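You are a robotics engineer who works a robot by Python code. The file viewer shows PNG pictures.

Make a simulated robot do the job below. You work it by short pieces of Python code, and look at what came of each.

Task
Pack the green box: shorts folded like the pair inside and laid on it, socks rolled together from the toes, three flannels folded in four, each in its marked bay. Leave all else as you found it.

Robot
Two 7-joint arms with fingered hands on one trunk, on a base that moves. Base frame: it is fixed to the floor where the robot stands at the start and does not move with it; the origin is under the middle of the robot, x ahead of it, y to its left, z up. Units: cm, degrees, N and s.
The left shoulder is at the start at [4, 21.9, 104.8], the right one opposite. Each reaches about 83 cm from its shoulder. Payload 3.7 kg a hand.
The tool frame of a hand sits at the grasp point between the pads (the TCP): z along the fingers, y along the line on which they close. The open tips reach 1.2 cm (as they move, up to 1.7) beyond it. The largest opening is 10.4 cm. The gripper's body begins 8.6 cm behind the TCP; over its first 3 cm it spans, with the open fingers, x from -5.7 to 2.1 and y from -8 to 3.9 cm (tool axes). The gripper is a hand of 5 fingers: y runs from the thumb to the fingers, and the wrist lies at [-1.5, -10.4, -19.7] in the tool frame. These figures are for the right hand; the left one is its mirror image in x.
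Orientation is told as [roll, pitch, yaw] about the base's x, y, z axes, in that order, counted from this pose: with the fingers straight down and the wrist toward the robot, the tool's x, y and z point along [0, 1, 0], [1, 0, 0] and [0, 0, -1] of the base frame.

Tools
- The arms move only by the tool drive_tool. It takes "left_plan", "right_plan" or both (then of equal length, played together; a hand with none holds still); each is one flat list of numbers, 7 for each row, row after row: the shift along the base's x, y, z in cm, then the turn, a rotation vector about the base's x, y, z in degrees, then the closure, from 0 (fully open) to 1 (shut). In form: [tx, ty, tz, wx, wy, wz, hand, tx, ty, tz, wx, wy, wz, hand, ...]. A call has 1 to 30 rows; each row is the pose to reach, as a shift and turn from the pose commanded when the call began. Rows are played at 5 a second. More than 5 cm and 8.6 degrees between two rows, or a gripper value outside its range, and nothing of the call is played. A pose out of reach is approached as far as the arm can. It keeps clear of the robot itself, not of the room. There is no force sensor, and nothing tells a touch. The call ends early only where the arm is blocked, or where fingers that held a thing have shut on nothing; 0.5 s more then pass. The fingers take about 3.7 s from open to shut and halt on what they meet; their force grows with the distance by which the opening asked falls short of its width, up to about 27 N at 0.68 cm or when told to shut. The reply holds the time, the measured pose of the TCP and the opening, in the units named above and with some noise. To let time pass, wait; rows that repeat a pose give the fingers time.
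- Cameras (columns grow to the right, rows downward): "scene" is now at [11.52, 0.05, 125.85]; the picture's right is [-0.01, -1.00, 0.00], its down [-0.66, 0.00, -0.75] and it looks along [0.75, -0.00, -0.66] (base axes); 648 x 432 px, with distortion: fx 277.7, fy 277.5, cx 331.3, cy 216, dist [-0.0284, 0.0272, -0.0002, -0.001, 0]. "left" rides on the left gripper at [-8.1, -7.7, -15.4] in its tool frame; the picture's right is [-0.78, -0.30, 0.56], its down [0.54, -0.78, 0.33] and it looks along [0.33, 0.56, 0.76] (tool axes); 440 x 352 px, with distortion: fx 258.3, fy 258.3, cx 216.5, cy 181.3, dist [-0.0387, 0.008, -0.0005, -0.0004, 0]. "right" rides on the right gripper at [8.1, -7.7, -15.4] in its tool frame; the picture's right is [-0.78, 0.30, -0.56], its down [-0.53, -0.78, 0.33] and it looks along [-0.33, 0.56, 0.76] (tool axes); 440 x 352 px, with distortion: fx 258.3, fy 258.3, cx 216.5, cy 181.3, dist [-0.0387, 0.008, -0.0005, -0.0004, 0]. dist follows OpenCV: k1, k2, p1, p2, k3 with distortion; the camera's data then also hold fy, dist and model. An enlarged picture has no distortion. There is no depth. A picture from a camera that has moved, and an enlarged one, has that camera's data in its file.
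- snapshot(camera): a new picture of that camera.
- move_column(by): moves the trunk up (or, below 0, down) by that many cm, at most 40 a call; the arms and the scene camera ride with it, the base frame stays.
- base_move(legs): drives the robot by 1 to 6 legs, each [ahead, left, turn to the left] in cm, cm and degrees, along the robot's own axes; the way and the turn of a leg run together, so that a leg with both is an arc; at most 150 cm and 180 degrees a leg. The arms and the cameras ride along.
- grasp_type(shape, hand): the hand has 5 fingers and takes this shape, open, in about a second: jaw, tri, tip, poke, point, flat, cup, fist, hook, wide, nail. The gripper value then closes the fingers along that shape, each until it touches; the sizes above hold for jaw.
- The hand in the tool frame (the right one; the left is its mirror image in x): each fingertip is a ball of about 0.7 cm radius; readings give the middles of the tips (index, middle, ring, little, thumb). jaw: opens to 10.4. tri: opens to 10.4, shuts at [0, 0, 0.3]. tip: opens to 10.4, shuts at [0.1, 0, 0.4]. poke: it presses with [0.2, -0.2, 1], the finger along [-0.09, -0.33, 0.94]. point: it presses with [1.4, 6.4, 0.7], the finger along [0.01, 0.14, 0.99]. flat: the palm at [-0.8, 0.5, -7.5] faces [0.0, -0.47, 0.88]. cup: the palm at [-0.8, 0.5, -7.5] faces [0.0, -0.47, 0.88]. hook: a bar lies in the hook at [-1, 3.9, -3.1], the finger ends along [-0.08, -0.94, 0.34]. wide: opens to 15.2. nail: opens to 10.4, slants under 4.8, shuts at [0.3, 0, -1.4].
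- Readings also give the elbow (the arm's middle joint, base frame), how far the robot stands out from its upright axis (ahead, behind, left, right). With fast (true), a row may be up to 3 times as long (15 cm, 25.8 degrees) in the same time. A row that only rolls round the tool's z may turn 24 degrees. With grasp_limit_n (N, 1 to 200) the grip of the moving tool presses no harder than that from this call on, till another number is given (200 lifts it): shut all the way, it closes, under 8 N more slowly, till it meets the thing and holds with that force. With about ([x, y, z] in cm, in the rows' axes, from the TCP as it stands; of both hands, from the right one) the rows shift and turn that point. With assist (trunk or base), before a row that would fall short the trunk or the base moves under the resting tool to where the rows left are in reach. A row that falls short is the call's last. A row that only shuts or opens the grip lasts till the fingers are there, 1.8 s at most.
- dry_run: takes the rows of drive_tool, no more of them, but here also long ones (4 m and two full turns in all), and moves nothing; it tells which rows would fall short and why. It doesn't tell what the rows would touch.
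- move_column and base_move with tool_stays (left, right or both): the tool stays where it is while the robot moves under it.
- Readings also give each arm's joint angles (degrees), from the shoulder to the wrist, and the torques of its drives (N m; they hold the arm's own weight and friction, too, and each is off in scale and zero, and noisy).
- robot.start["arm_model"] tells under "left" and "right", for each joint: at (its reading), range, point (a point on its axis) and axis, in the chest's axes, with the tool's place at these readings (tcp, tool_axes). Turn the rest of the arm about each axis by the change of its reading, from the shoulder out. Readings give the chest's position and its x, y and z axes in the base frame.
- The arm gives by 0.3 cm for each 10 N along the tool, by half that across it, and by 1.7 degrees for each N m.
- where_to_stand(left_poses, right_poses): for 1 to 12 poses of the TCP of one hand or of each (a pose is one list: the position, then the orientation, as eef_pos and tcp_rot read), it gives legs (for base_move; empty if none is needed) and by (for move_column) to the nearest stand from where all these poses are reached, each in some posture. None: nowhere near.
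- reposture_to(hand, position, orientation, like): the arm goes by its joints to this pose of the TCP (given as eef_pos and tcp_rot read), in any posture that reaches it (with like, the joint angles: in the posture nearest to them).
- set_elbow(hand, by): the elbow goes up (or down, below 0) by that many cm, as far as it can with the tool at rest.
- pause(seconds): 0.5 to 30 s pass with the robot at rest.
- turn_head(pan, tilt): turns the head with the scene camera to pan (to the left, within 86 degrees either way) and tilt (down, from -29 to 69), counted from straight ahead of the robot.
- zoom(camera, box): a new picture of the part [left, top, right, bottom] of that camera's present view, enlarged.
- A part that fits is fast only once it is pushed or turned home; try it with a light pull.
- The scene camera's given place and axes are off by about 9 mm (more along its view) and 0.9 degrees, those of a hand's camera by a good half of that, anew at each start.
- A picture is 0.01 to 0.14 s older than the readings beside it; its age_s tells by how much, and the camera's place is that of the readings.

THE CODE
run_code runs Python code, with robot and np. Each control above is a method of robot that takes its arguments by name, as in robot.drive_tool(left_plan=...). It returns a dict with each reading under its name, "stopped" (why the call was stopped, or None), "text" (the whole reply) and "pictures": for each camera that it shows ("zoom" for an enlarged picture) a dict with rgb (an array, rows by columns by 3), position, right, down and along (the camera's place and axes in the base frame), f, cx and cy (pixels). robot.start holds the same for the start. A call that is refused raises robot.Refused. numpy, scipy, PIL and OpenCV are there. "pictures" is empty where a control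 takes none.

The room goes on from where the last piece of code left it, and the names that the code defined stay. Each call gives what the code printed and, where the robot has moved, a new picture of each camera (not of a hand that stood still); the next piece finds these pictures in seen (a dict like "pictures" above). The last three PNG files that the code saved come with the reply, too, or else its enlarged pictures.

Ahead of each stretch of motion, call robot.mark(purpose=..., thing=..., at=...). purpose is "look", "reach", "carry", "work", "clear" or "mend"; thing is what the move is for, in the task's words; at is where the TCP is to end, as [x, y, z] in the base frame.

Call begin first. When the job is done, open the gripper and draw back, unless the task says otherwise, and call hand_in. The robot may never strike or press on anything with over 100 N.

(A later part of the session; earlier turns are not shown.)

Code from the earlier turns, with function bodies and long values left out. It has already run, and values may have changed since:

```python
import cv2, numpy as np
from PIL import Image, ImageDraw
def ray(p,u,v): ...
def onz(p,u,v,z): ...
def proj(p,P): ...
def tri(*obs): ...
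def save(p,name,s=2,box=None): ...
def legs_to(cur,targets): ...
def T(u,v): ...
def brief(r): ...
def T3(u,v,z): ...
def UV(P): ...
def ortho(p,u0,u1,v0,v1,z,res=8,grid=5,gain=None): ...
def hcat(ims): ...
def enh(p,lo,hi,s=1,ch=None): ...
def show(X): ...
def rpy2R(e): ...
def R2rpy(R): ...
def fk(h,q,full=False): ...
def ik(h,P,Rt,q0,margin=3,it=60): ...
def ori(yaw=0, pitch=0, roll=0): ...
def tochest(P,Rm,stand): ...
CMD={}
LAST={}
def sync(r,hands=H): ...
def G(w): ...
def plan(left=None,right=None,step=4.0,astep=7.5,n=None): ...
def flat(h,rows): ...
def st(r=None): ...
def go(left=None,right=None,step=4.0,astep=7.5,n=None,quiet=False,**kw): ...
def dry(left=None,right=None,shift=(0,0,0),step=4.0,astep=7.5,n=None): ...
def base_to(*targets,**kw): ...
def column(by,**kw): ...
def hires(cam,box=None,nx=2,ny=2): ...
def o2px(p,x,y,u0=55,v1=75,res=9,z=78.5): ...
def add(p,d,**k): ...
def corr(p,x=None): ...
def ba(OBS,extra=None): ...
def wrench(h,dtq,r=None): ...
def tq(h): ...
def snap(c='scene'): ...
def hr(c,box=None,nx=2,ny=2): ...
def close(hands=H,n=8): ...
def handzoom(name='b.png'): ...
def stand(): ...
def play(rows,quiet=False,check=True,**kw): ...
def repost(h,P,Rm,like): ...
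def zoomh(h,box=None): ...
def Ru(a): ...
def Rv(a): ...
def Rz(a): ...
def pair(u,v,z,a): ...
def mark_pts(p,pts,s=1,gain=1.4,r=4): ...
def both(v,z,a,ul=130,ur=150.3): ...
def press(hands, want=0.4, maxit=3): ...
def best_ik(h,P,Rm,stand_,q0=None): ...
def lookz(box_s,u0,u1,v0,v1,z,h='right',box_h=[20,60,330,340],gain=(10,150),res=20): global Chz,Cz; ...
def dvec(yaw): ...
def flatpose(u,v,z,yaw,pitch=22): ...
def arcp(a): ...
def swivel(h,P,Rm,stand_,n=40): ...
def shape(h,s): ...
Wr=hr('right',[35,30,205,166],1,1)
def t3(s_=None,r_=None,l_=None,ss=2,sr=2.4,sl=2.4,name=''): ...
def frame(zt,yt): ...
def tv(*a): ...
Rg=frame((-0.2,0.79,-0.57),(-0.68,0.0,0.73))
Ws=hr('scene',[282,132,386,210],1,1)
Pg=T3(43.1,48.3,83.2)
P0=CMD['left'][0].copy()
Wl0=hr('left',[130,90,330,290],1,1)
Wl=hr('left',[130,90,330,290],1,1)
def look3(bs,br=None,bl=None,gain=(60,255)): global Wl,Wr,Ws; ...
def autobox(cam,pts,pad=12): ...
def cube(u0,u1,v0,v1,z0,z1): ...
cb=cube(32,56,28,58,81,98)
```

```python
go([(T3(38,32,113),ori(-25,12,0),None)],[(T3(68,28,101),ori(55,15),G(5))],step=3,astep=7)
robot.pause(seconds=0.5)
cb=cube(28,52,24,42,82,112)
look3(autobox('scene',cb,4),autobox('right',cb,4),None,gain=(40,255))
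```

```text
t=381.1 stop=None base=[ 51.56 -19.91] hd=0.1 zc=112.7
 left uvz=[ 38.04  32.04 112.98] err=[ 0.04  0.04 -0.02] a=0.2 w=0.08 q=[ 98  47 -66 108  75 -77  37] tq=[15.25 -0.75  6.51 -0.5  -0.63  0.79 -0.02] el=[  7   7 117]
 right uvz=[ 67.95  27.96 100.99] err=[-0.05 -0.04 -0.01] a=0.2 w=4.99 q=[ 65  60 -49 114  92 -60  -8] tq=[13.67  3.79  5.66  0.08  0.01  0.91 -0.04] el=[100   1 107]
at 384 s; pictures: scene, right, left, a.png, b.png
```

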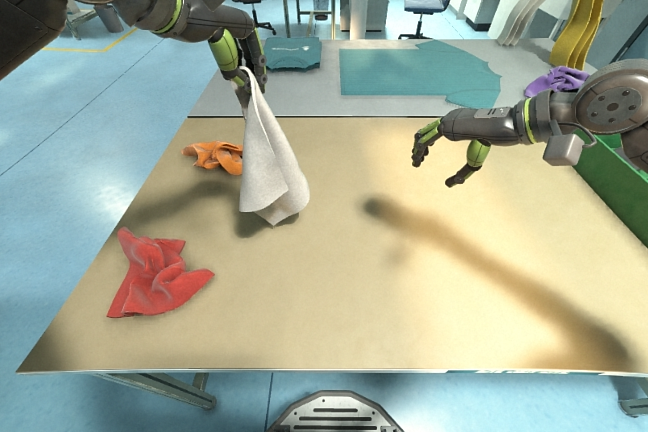

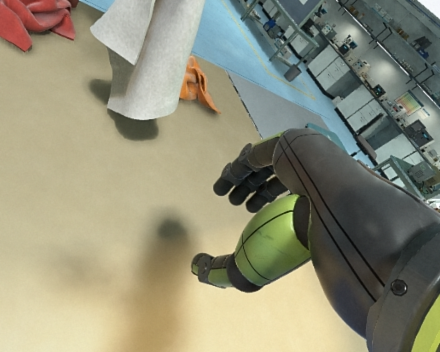

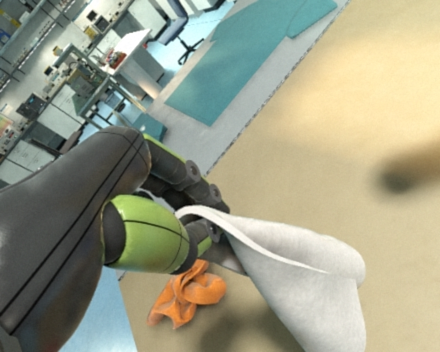

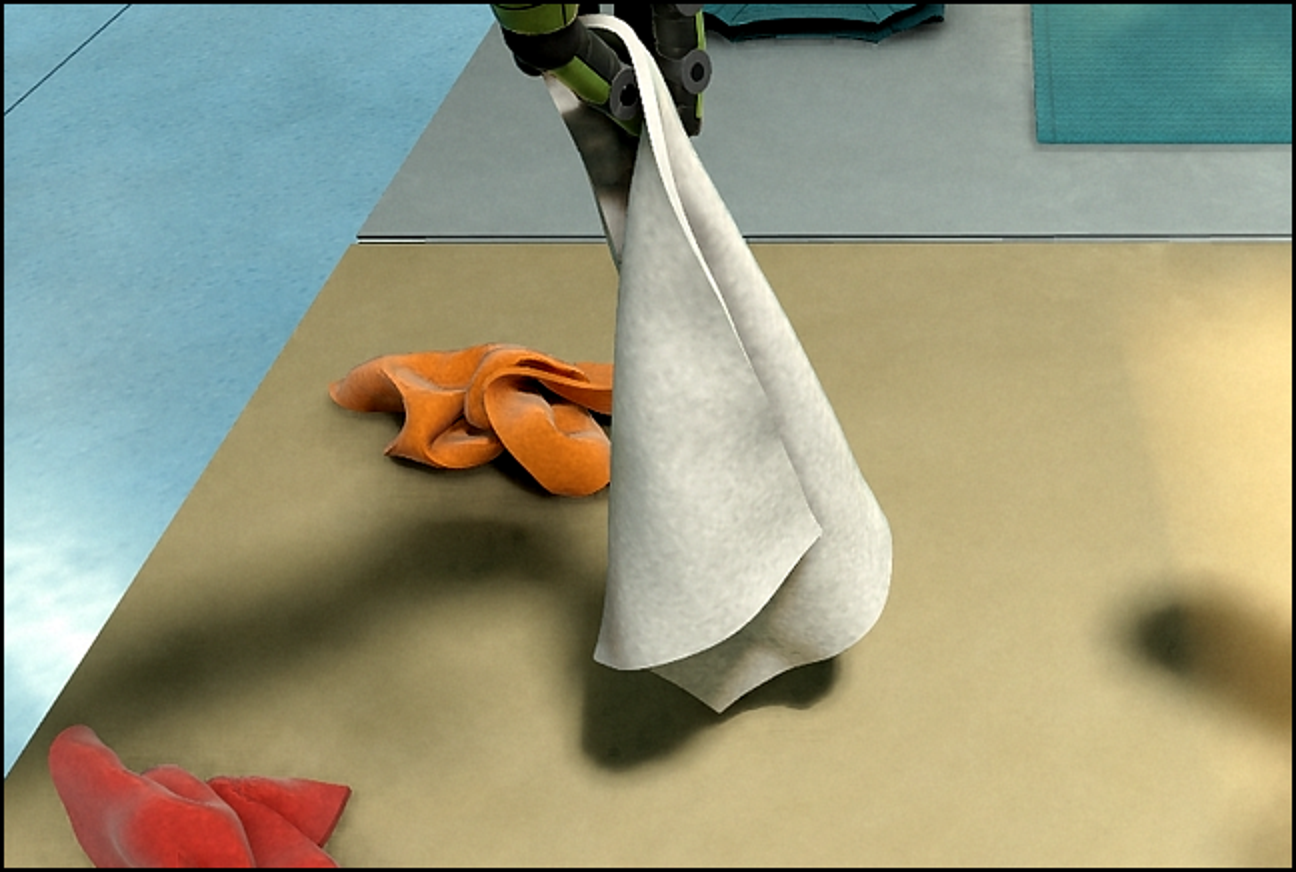

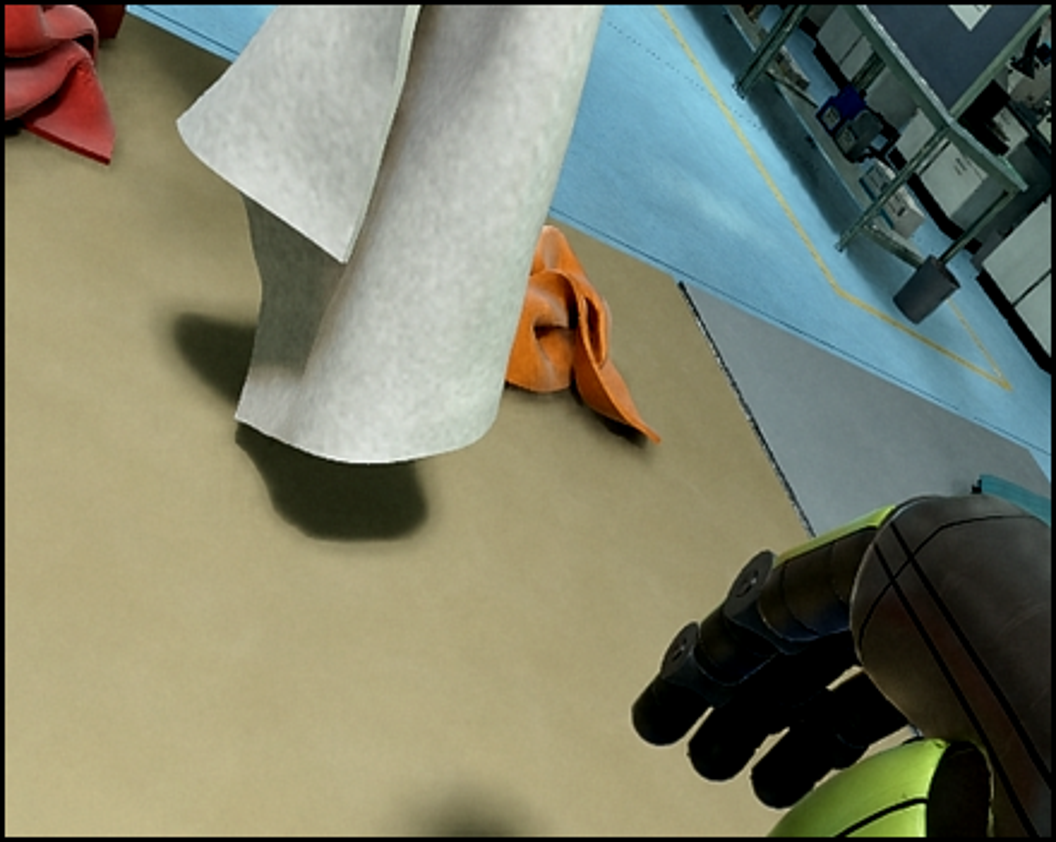

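```python
def epi(pa,ua,pb,poly):
    # point of polyline 'poly' (pixels in pb) that matches pixel ua of pa
    poly=np.array(poly,float);best=None
    for i in range(len(poly)-1):
        for t in np.linspace(0,1,60):
            q=poly[i]+t*(poly[i+1]-poly[i]);X,e=tri((pa,*ua),(pb,*q))
            if best is None or e[0]<best[1]:best=(X,e[0])
    o=np.r_[UV(best[0]),best[0][2]];print(o,best[1]);return o
b=t3((822,532),(345,262),name='B');c=t3((720,712),(237,418),name='C')
e1=epi(Wr,(405/2.4,70/2.4),Ws,np.array([(822,532),(780,430),(735,330),(690,240)])/2)
e2=epi(Wr,(245/2.4,195/2.4),Ws,np.array([(822,532),(780,590),(740,635),(690,658),(630,669),(595,658)])/2)
t3((595,658),(178,125),name='fold')
epi(Wr,(400/2.4,460/2.4),Ws,np.array([(720,712),(780,675),(840,650),(880,610),(892,550)])/2)
```

```text
B [43.   29.8  96.08] [0.45, 0.45]
C [35.49 32.26 80.93] [0.15, 0.15]
[ 42.38  28.64 102.25] 0.0
[40.68 26.55 95.27] 0.01
fold [32.92 26.17 92.47] [0.04, 0.04]
[44.93 34.59 89.14] 0.0
at 384 s; pictures: none, as the robot has not moved
```

```python
look3([215,50,335,235],[70,0,220,140],[160,190,380,352],gain=(20,255))
print(Ws['rgb'].shape)
```

```text
(436, 647, 3)
at 386 s; pictures: a.png, b.png, c.png
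```

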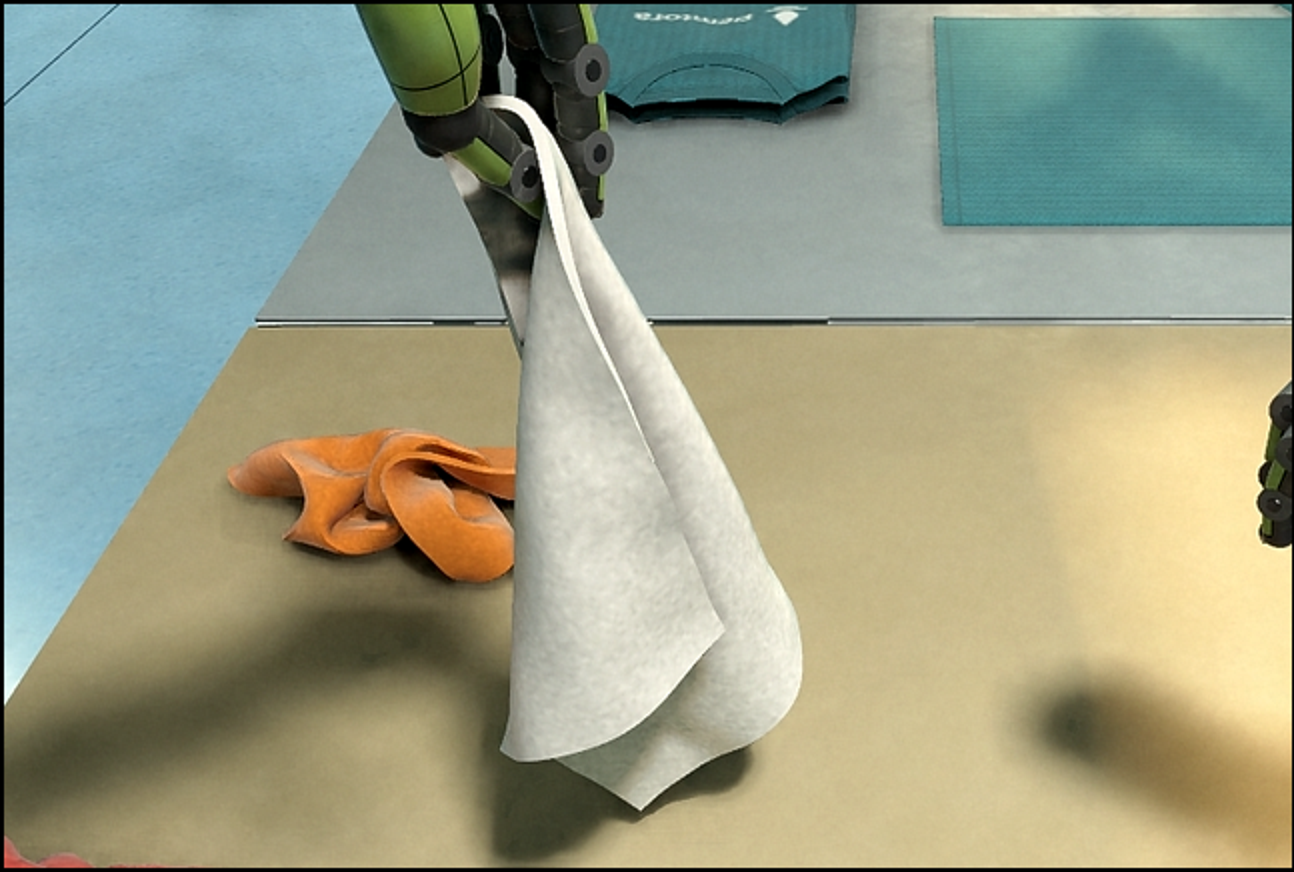

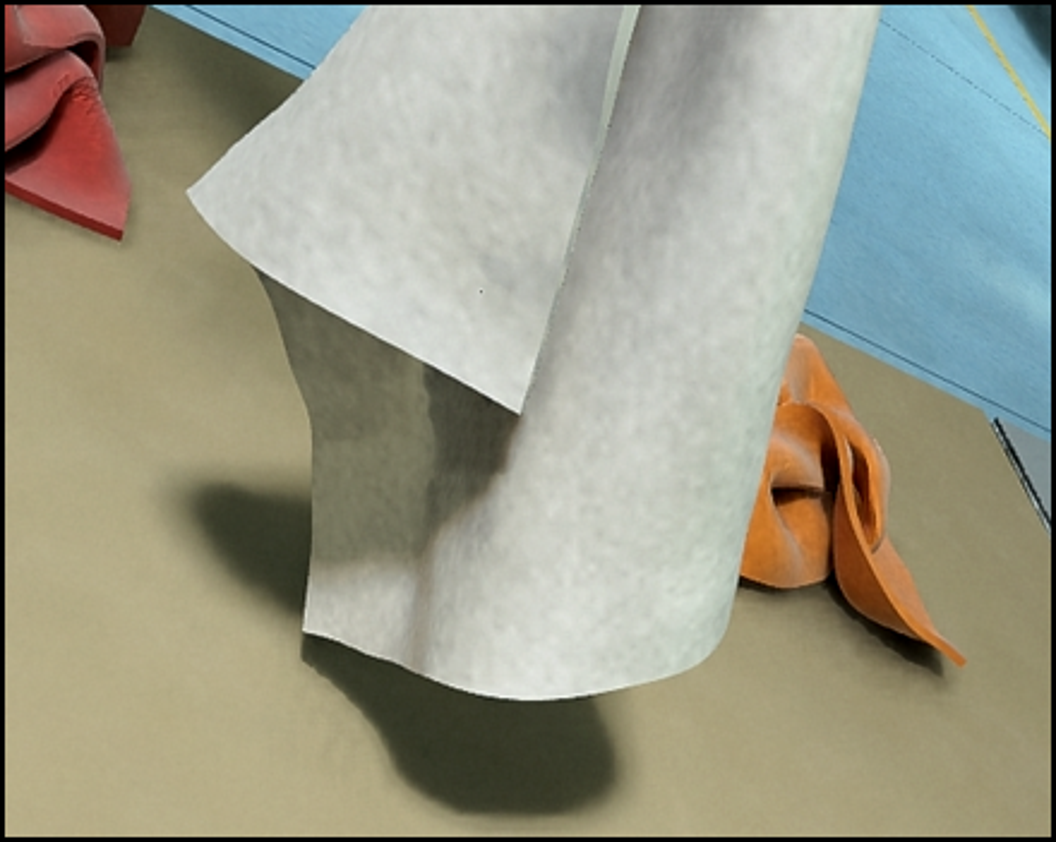

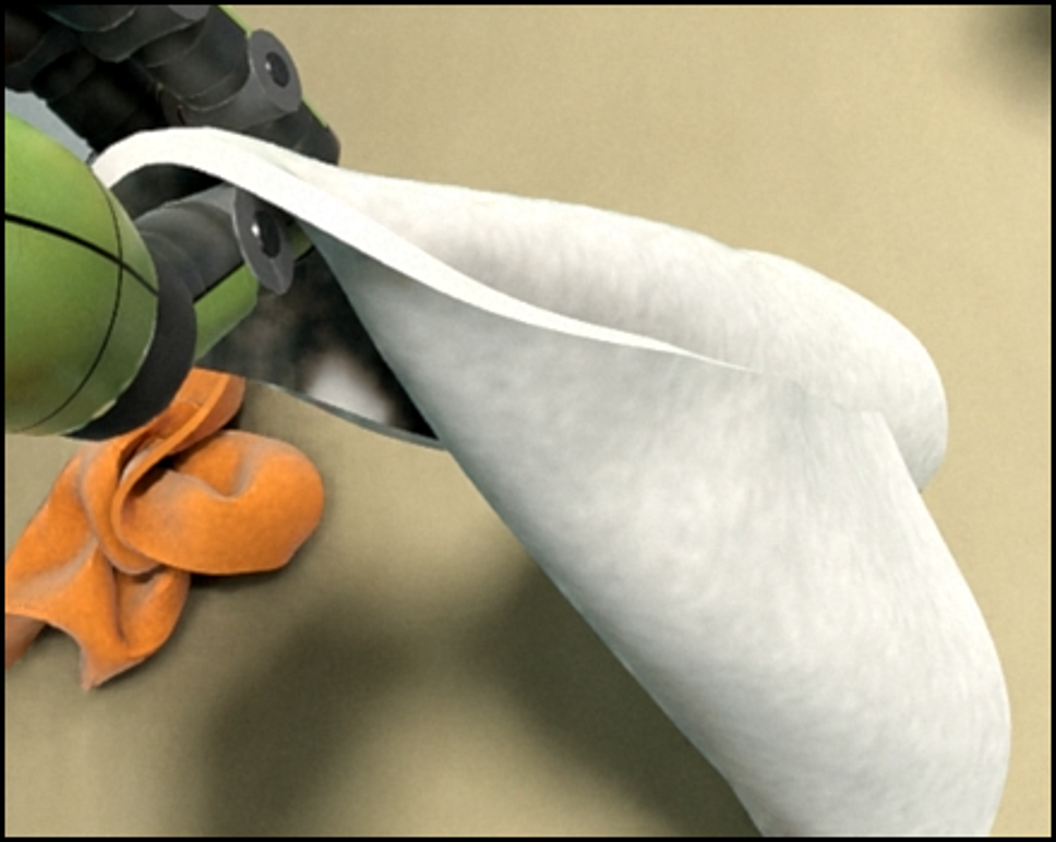

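```python
import inspect
print(t3((724,629),(519,414),(880,413),name='B'))
print(t3((641,809),(304,632),None,name='C'))
print(t3((500,749),(187,191),None,name='fold'))
st()
```

```text
B [42.75 30.37 95.34] [0.14, 0.29, 0.39]
[42.75 30.37 95.34]
C [36.7  31.32 81.58] [0.02, 0.02]
[36.7  31.32 81.58]
fold [33.26 25.62 92.25] [0.46, 0.46]
[33.26 25.62 92.25]
t=381.1 stop=None base=[ 51.56 -19.91] hd=0.1 zc=112.7
 left uvz=[ 38.04  32.04 112.98] err=[ 0.04  0.04 -0.02] a=0.2 w=0.08 q=[ 98  47 -66 108  75 -77  37] tq=[15.25 -0.75  6.51 -0.5  -0.63  0.79 -0.02] el=[  7   7 117]
 right uvz=[ 67.95  27.96 100.99] err=[-0.05 -0.04 -0.01] a=0.2 w=4.99 q=[ 65  60 -49 114  92 -60  -8] tq=[13.67  3.79  5.66  0.08  0.01  0.91 -0.04] el=[100   1 107]
at 386 s; pictures: none, as the robot has not moved
```

```python
pts=cube(28,50,22,40,80,116)
bs=autobox('scene',pts);br=autobox('right',pts);bl=autobox('left',pts)
print(bs,br,bl)
look3(bs,br,[0,0,440,352])
for n in 'abc': print(Image.open(n+'.png').size)
```

```text
[130, 39, 342, 276] [28, 0, 342, 191] [69, 52, 440, 352]
(1294, 872)
(1056, 842)
(1056, 842)
at 386 s; pictures: a.png, b.png, c.png
```

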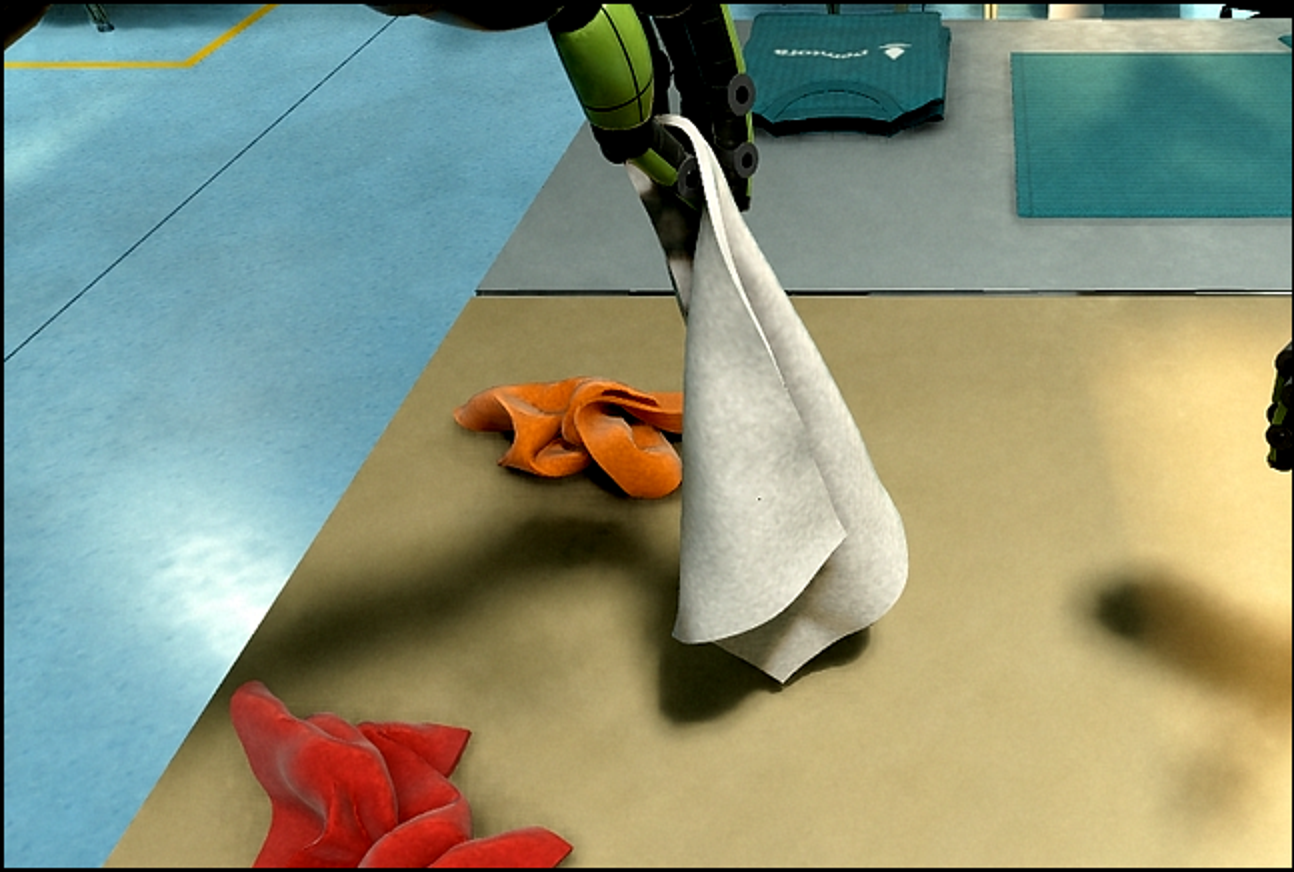

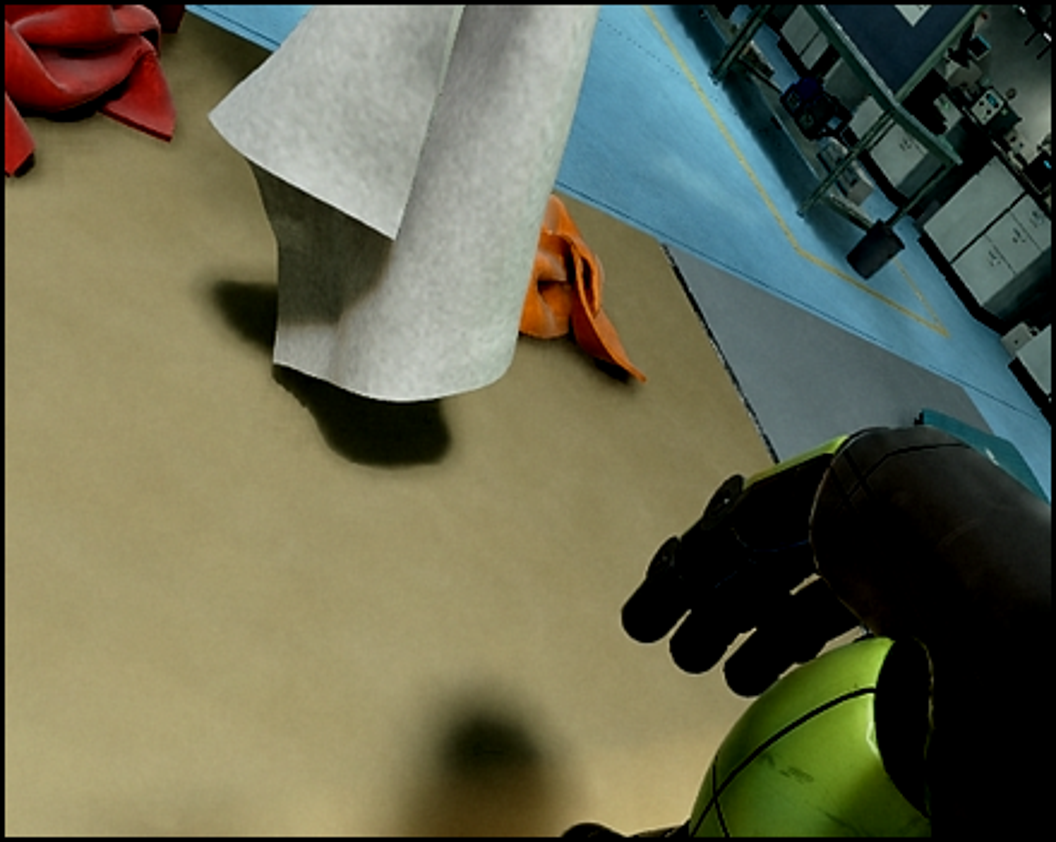

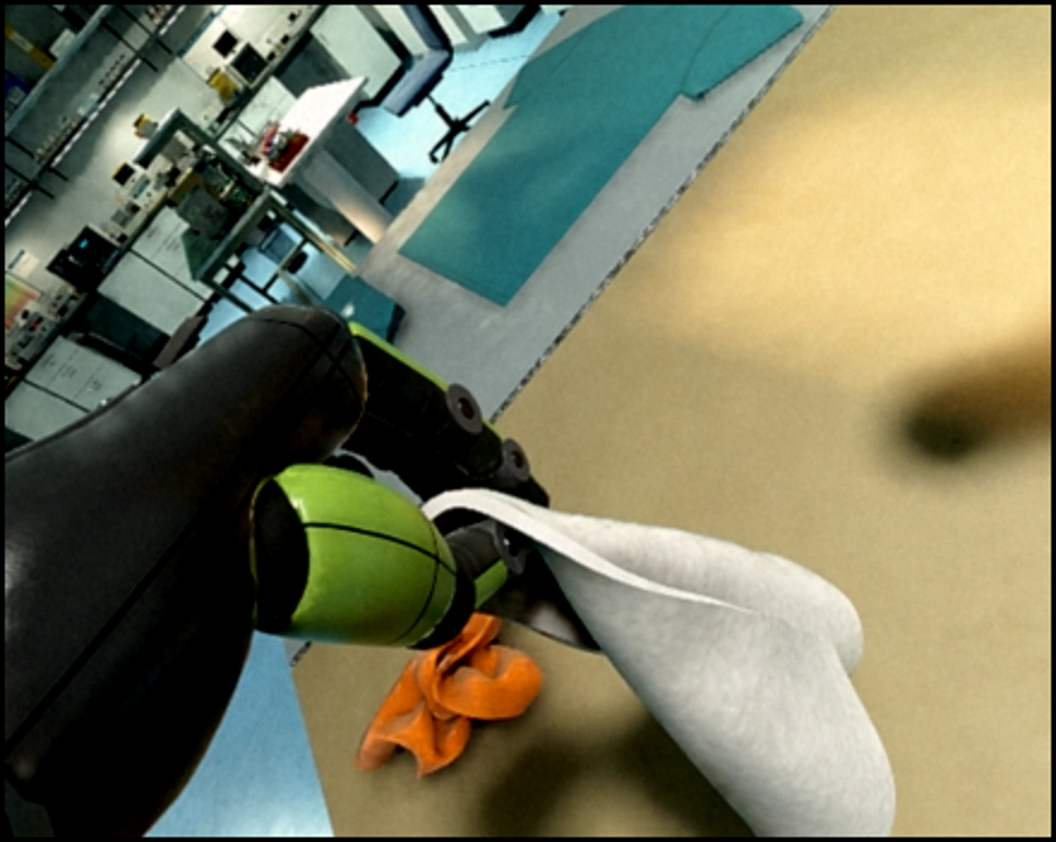

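```python
B=t3((846,536),(394,239),None,name='B')
Fd=t3((672,636),(208,116),None,name='fold')
Cc=t3((783,684),(274,362),None,name='C')
polyS=np.array([(846,536),(825,565),(800,595),(775,617),(745,632),(710,641),(685,642),(672,636)])/2
print('flap hem')
for q in [(370,226),(340,209),(300,188),(260,166),(230,142)]: epi(Wr,np.array(q)/2.4,Ws,polyS)
polyS2=np.array([(783,684),(810,658),(835,640),(870,622),(895,600),(906,575),(907,545)])/2
print('lobe hem')
for q in [(310,373),(350,392),(400,402),(450,397),(490,385),(510,368)]: epi(Wr,np.array(q)/2.4,Ws,polyS2)
print('edge up')
polyS3=np.array([(846,536),(830,495),(810,445),(790,395),(770,348),(745,300),(725,250)])/2
for q in [(408,190),(422,140),(440,85),(455,35),(463,8)]: epi(Wr,np.array(q)/2.4,Ws,polyS3)
print(UV(np.array(Wr['position'])),Wr['position'][2],UV(np.array(Ws['position'])),Ws['position'][2])
```

```text
B [42.74 30.63 95.29] [0.04, 0.04]
fold [33.4  25.51 92.13] [0.29, 0.29]
C [36.89 31.07 81.6 ] [0.25, 0.25]
flap hem
[42.39 29.68 95.26] 0.01
[41.86 28.53 95.15] 0.0
[40.98 27.15 94.83] 0.01
[39.83 25.89 94.38] 0.0
[38.59 24.96 94.13] 0.0
lobe hem
[40.32 31.54 84.73] 0.0
[43.82 31.94 87.31] 0.0
[45.4  33.46 88.89] 0.0
[45.51 35.47 90.01] 0.09
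[45.47 36.31 90.61] 1.1
[45.61 36.07 91.67] 1.7
edge up
[42.48 30.29 97.47] 0.01
[42.24 29.95 99.5 ] 0.01
[ 41.97  29.69 101.57] 0.01
[ 41.76  29.42 103.3 ] 0.01
[ 41.65  29.29 104.18] 0.0
[73.08 14.83] 114.07598087426588 [50.94 -9.01] 132.75070482326223
at 386 s; pictures: none, as the robot has not moved
```

```python
for yw,rl in [(-10,85),(-20,85),(-20,70)]:
    print(yw,rl)
    print(dry([(T3(46,33,115.5),ori(-70,12,0),None)]*2,[(T3(59,27,97.5),ori(yw,0,rl),G(4.5)),(T3(46,27,97.5),ori(yw,0,rl),G(4.5))]))
```

```text
-10 85
17 rows: every row is in reach
left fingertips at the last pose, as now bent (base frame): [[100.5, 20.4, 115.3], [99.6, 22.1, 115.4], [98.8, 23.7, 115.5], [98.6, 25.1, 116.8], [99.5, 20.8, 115.6]]
right fingertips at the last pose, as now bent (base frame): [[98.9, 18.2, 98.1], [99.1, 18.1, 96.4], [99.6, 18.0, 94.8], [100.9, 17.8, 93.3], [97.1, 11.9, 97.5]]
None
-20 85
18 rows: every row is in reach
left fingertips at the last pose, as now bent (base frame): [[100.5, 20.4, 115.3], [99.6, 22.1, 115.4], [98.8, 23.7, 115.5], [98.6, 25.1, 116.8], [99.5, 20.8, 115.6]]
right fingertips at the last pose, as now bent (base frame): [[99.5, 18.0, 98.1], [99.6, 18.0, 96.4], [100.1, 17.7, 94.8], [101.4, 17.3, 93.3], [96.6, 12.2, 97.5]]
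None
-20 70
17 rows: every row is in reach
left fingertips at the last pose, as now bent (base frame): [[100.5, 20.4, 115.3], [99.6, 22.1, 115.4], [98.8, 23.7, 115.5], [98.6, 25.1, 116.8], [99.5, 20.8, 115.6]]
right fingertips at the last pose, as now bent (base frame): [[99.3, 18.1, 98.0], [99.9, 17.8, 96.4], [100.7, 17.4, 95.0], [102.3, 16.9, 93.9], [96.6, 12.2, 97.4]]
None
at 386 s; pictures: scene
```

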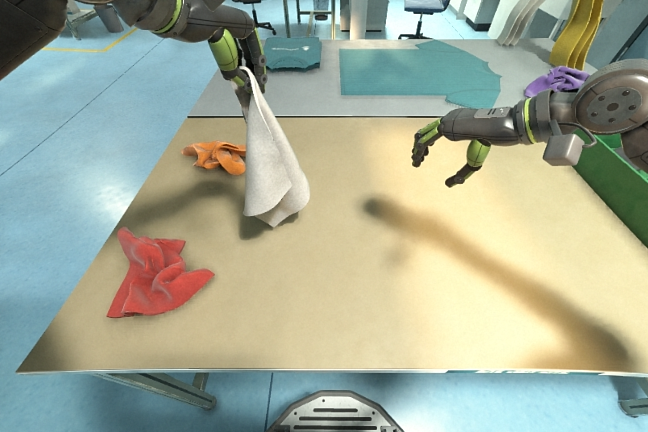

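```python
robot.mark(purpose='reach',thing='white flannel, second corner',at=list(T3(48,28,97.5)))
go(left=[(T3(44,33,115.5),ori(-70,12,0),None)],right=[(T3(58,27.5,97.5),ori(-15,0,85),G(4.5))])
pts=cube(36,60,24,40,84,112)
look3(autobox('scene',pts),autobox('right',pts),None)
```

```text
t=389.5 stop=None base=[ 51.56 -19.91] hd=0.1 zc=112.8
 left uvz=[ 44.05  33.02 115.5 ] err=[0.05 0.02 0.  ] a=0.3 w=0.00 q=[ 94  33 -58  81 105 -79 -18] tq=[19.08 -0.43  6.28  0.22  0.34  0.85  0.  ] el=[ 14  12 116]
 right uvz=[57.98 27.55 97.5 ] err=[-0.02  0.05  0.  ] a=0.3 w=4.52 q=[  9  36 -23 126  34 -28  93] tq=[ 9.81  4.01  3.43  4.54 -0.3   0.97 -0.05] el=[91 -9 87]
at 391 s; pictures: scene, right, left, a.png, b.png
```

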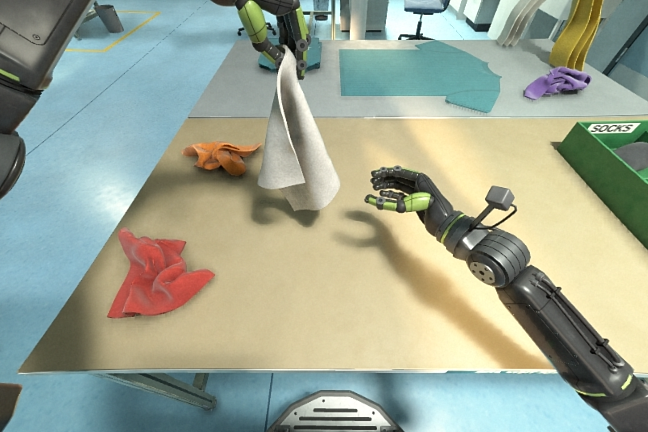

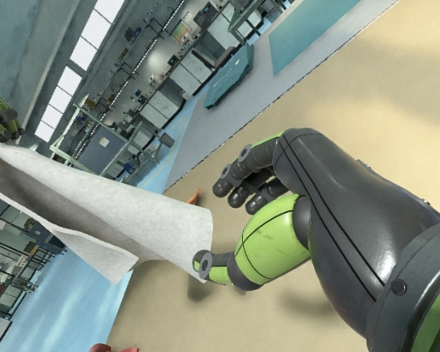

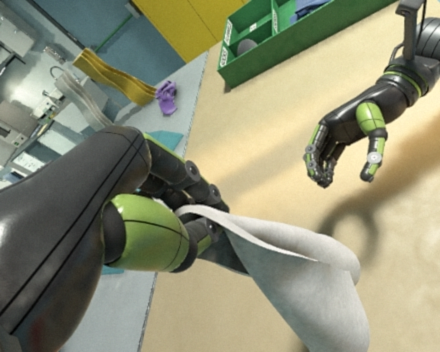

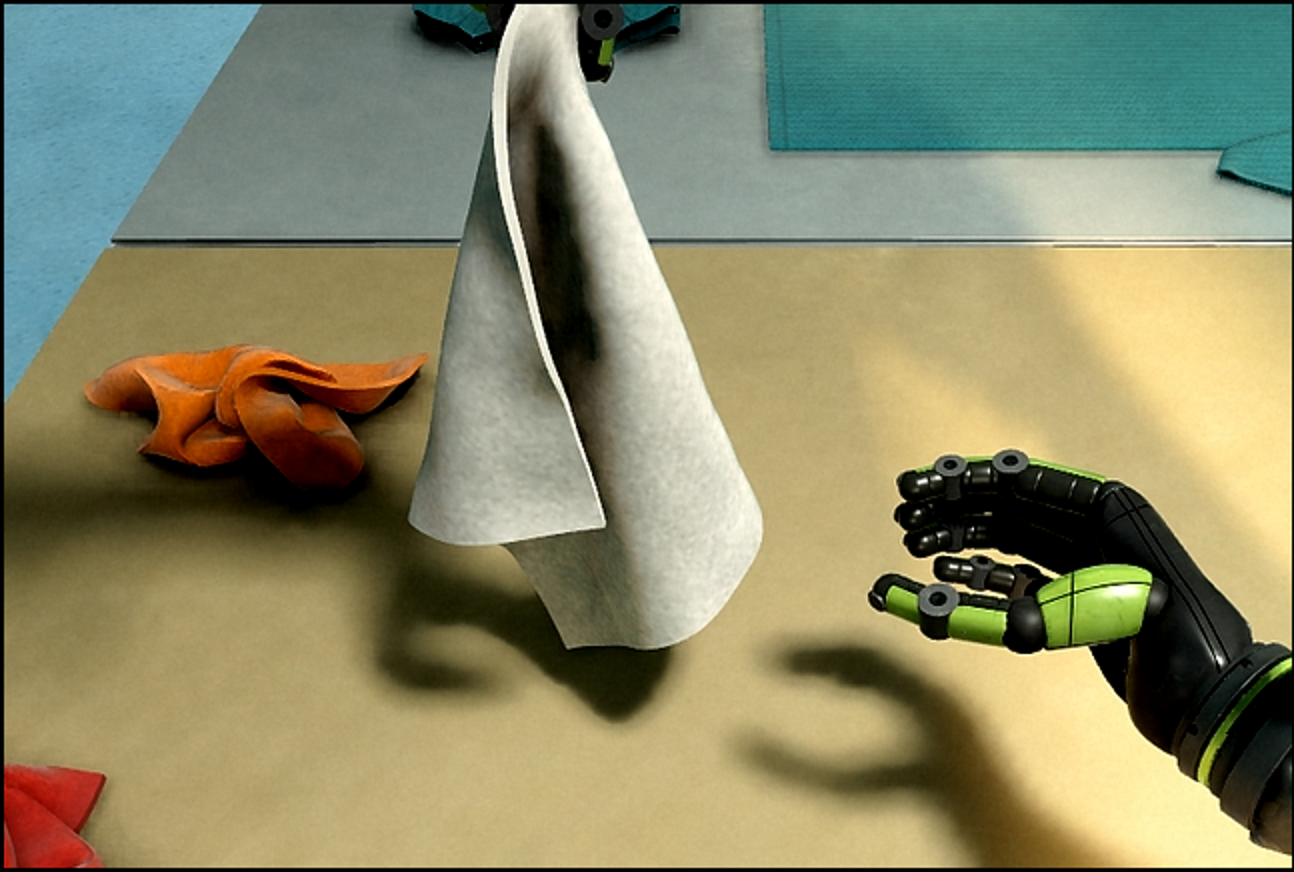

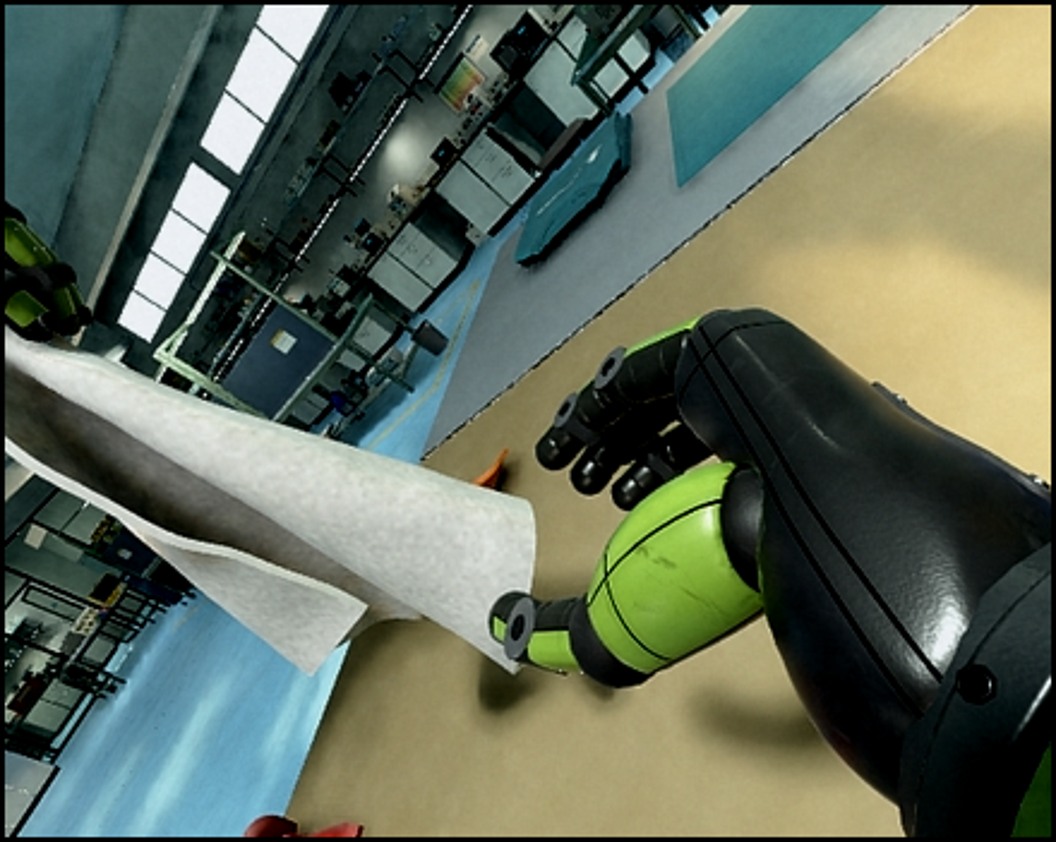

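```python
B=t3((605,526),(368,605),None,name='B')
polyS=np.array([(605,526),(560,533),(500,543),(460,545),(425,538),(410,520)])/2
print('hem')
for q in [(352,625),(335,647),(315,672)]: epi(Wr,np.array(q)/2.4,Ws,polyS)
polyS3=np.array([(605,526),(592,475),(570,410),(548,355),(530,290),(510,220)])/2
print('edge')
for q in [(330,587),(280,570),(230,552),(180,540),(120,508)]: epi(Wr,np.array(q)/2.4,Ws,polyS3)
polyS2=np.array([(567,648),(610,646),(650,649),(690,638),(720,610),(750,565),(762,525)])/2
print('lobe')
for q in [(535,520),(535,550),(532,585)]: epi(Wr,np.array(q)/2.4,Ws,polyS2)
```

```text
B [44.96 29.85 96.94] [0.1, 0.1]
hem
[43.41 29.48 96.8 ] 0.0
[40.42 29.53 96.1 ] 0.0
[38.61 28.92 96.13] 0.27
edge
[44.68 29.97 98.96] 0.0
[ 44.43  29.69 101.28] 0.01
[ 44.1   29.53 103.46] 0.0
[ 43.82  29.13 105.37] 0.01
[ 43.35  29.41 107.92] 0.0
lobe
[52.05 33.78 93.38] 0.1
[51.71 32.59 92.88] 0.0
[51.09 31.25 92.23] 0.01
at 391 s; pictures: none, as the robot has not moved
```

```python
go(right=[(T3(49,28.3,98.6),ori(-18,0,85),None),(T3(42.3,29.3,98.6),ori(-15,0,85),None)],step=[3.5,2.2])
pts=cube(36,54,24,38,90,108)
look3(autobox('scene',pts),[60,130,330,330],None)
```

```text
t=396.2 stop=None base=[ 51.55 -19.91] hd=0.1 zc=112.6
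 left uvz=[ 43.92  33.02 115.47] err=[-0.08  0.02 -0.03] a=0.3 w=0.00 q=[ 95  33 -58  81 105 -79 -18] tq=[18.31 -1.24  6.17  0.38  0.34  0.96 -0.05] el=[ 14  12 116]
 right uvz=[42.3  29.34 98.59] err=[-0.    0.04 -0.01] a=0.1 w=4.52 q=[ 20  10 -38 117   6 -40 102] tq=[11.43 -1.08  1.72  5.2  -0.27  0.95 -0.07] el=[77 -3 84]
at 398 s; pictures: scene, right, a.png, b.png
```

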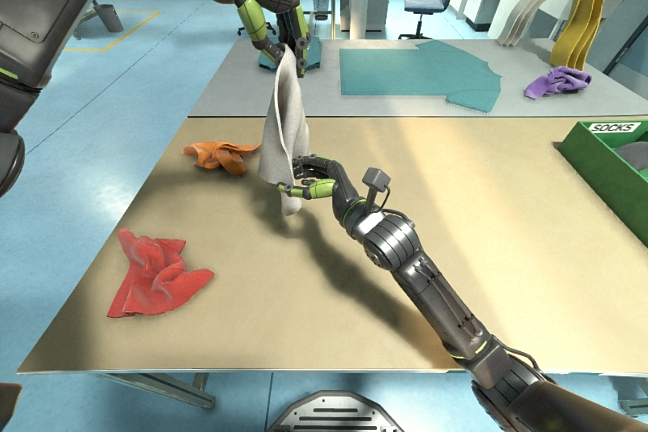

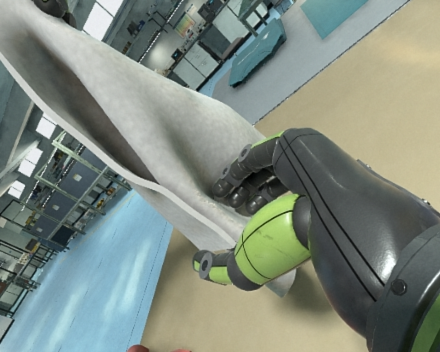

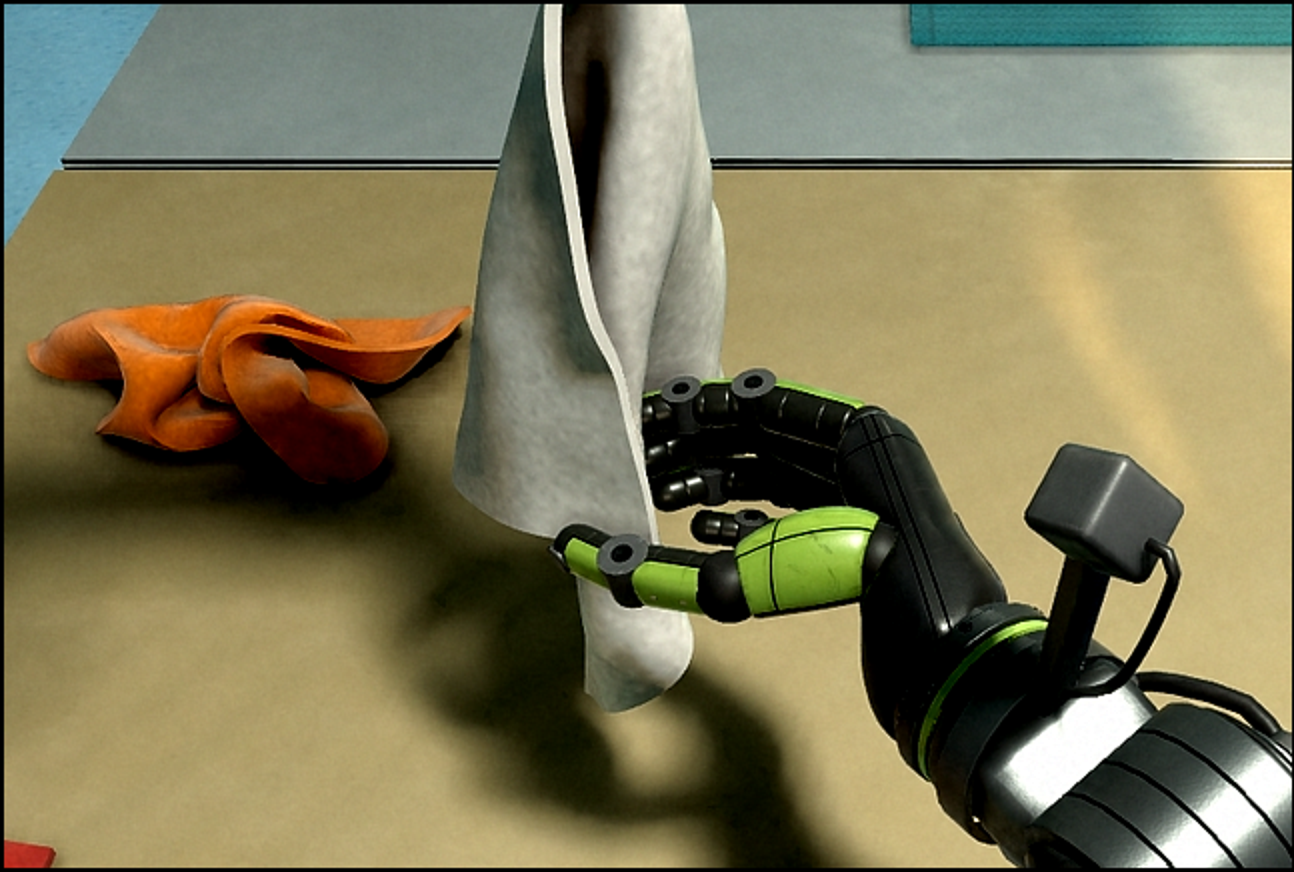

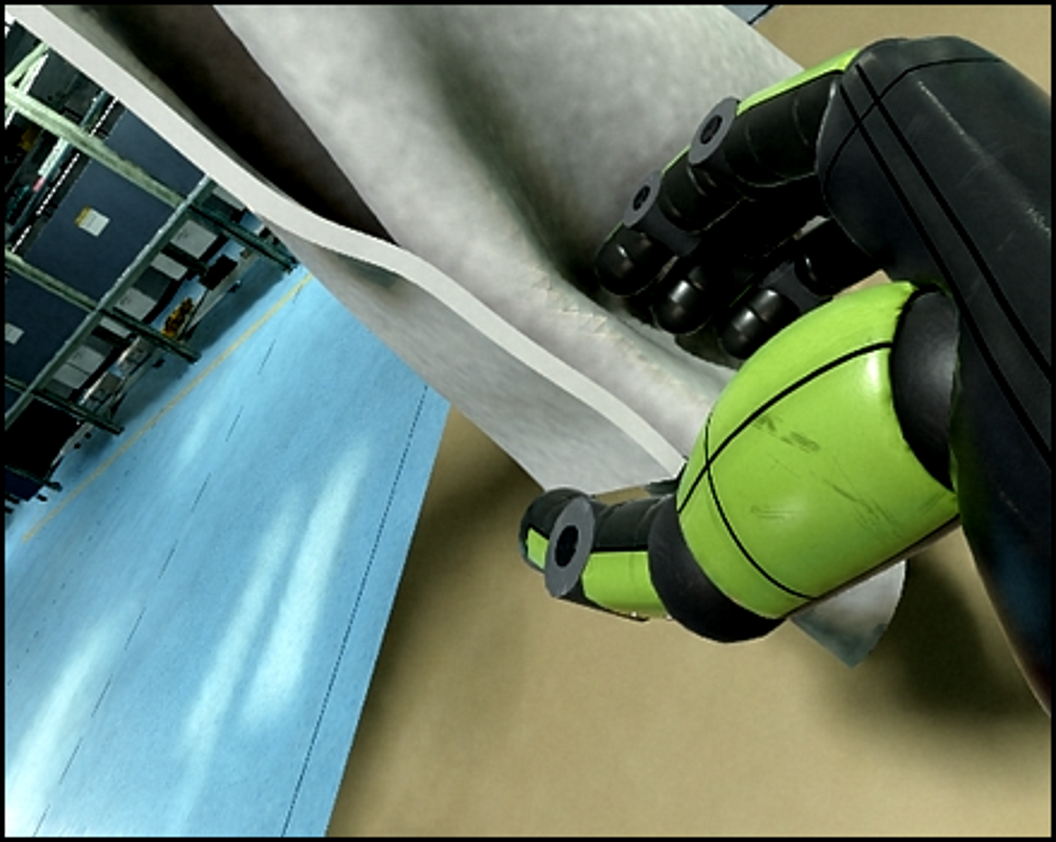

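```python
robot.mark(purpose='mend',thing='white flannel, second corner',at=list(T3(47,26,106)))
go(right=[(T3(47.5,27.5,100.5),ori(-22,0,85),None),(T3(47,26,106),ori(-30,0,85),None)],step=[3,3])
pts=cube(36,54,24,38,93,112)
look3(autobox('scene',pts),[0,130,300,352],None)
```

```text
t=400.1 stop=None base=[ 51.56 -19.91] hd=0.1 zc=112.6
 left uvz=[ 43.89  33.01 115.57] err=[-0.11  0.01  0.07] a=0.3 w=0.00 q=[ 95  33 -58  81 105 -79 -18] tq=[18.04 -1.22  6.37  0.68  0.31  0.96 -0.04] el=[ 14  12 116]
 right uvz=[ 46.96  25.97 105.96] err=[-0.04 -0.03 -0.04] a=0.4 w=4.52 q=[ 25   9 -43 135 -13 -68 117] tq=[11.9  -2.07  1.8   3.36 -0.77  0.87 -0.1 ] el=[77 -1 85]
at 402 s; pictures: scene, right, a.png, b.png
```

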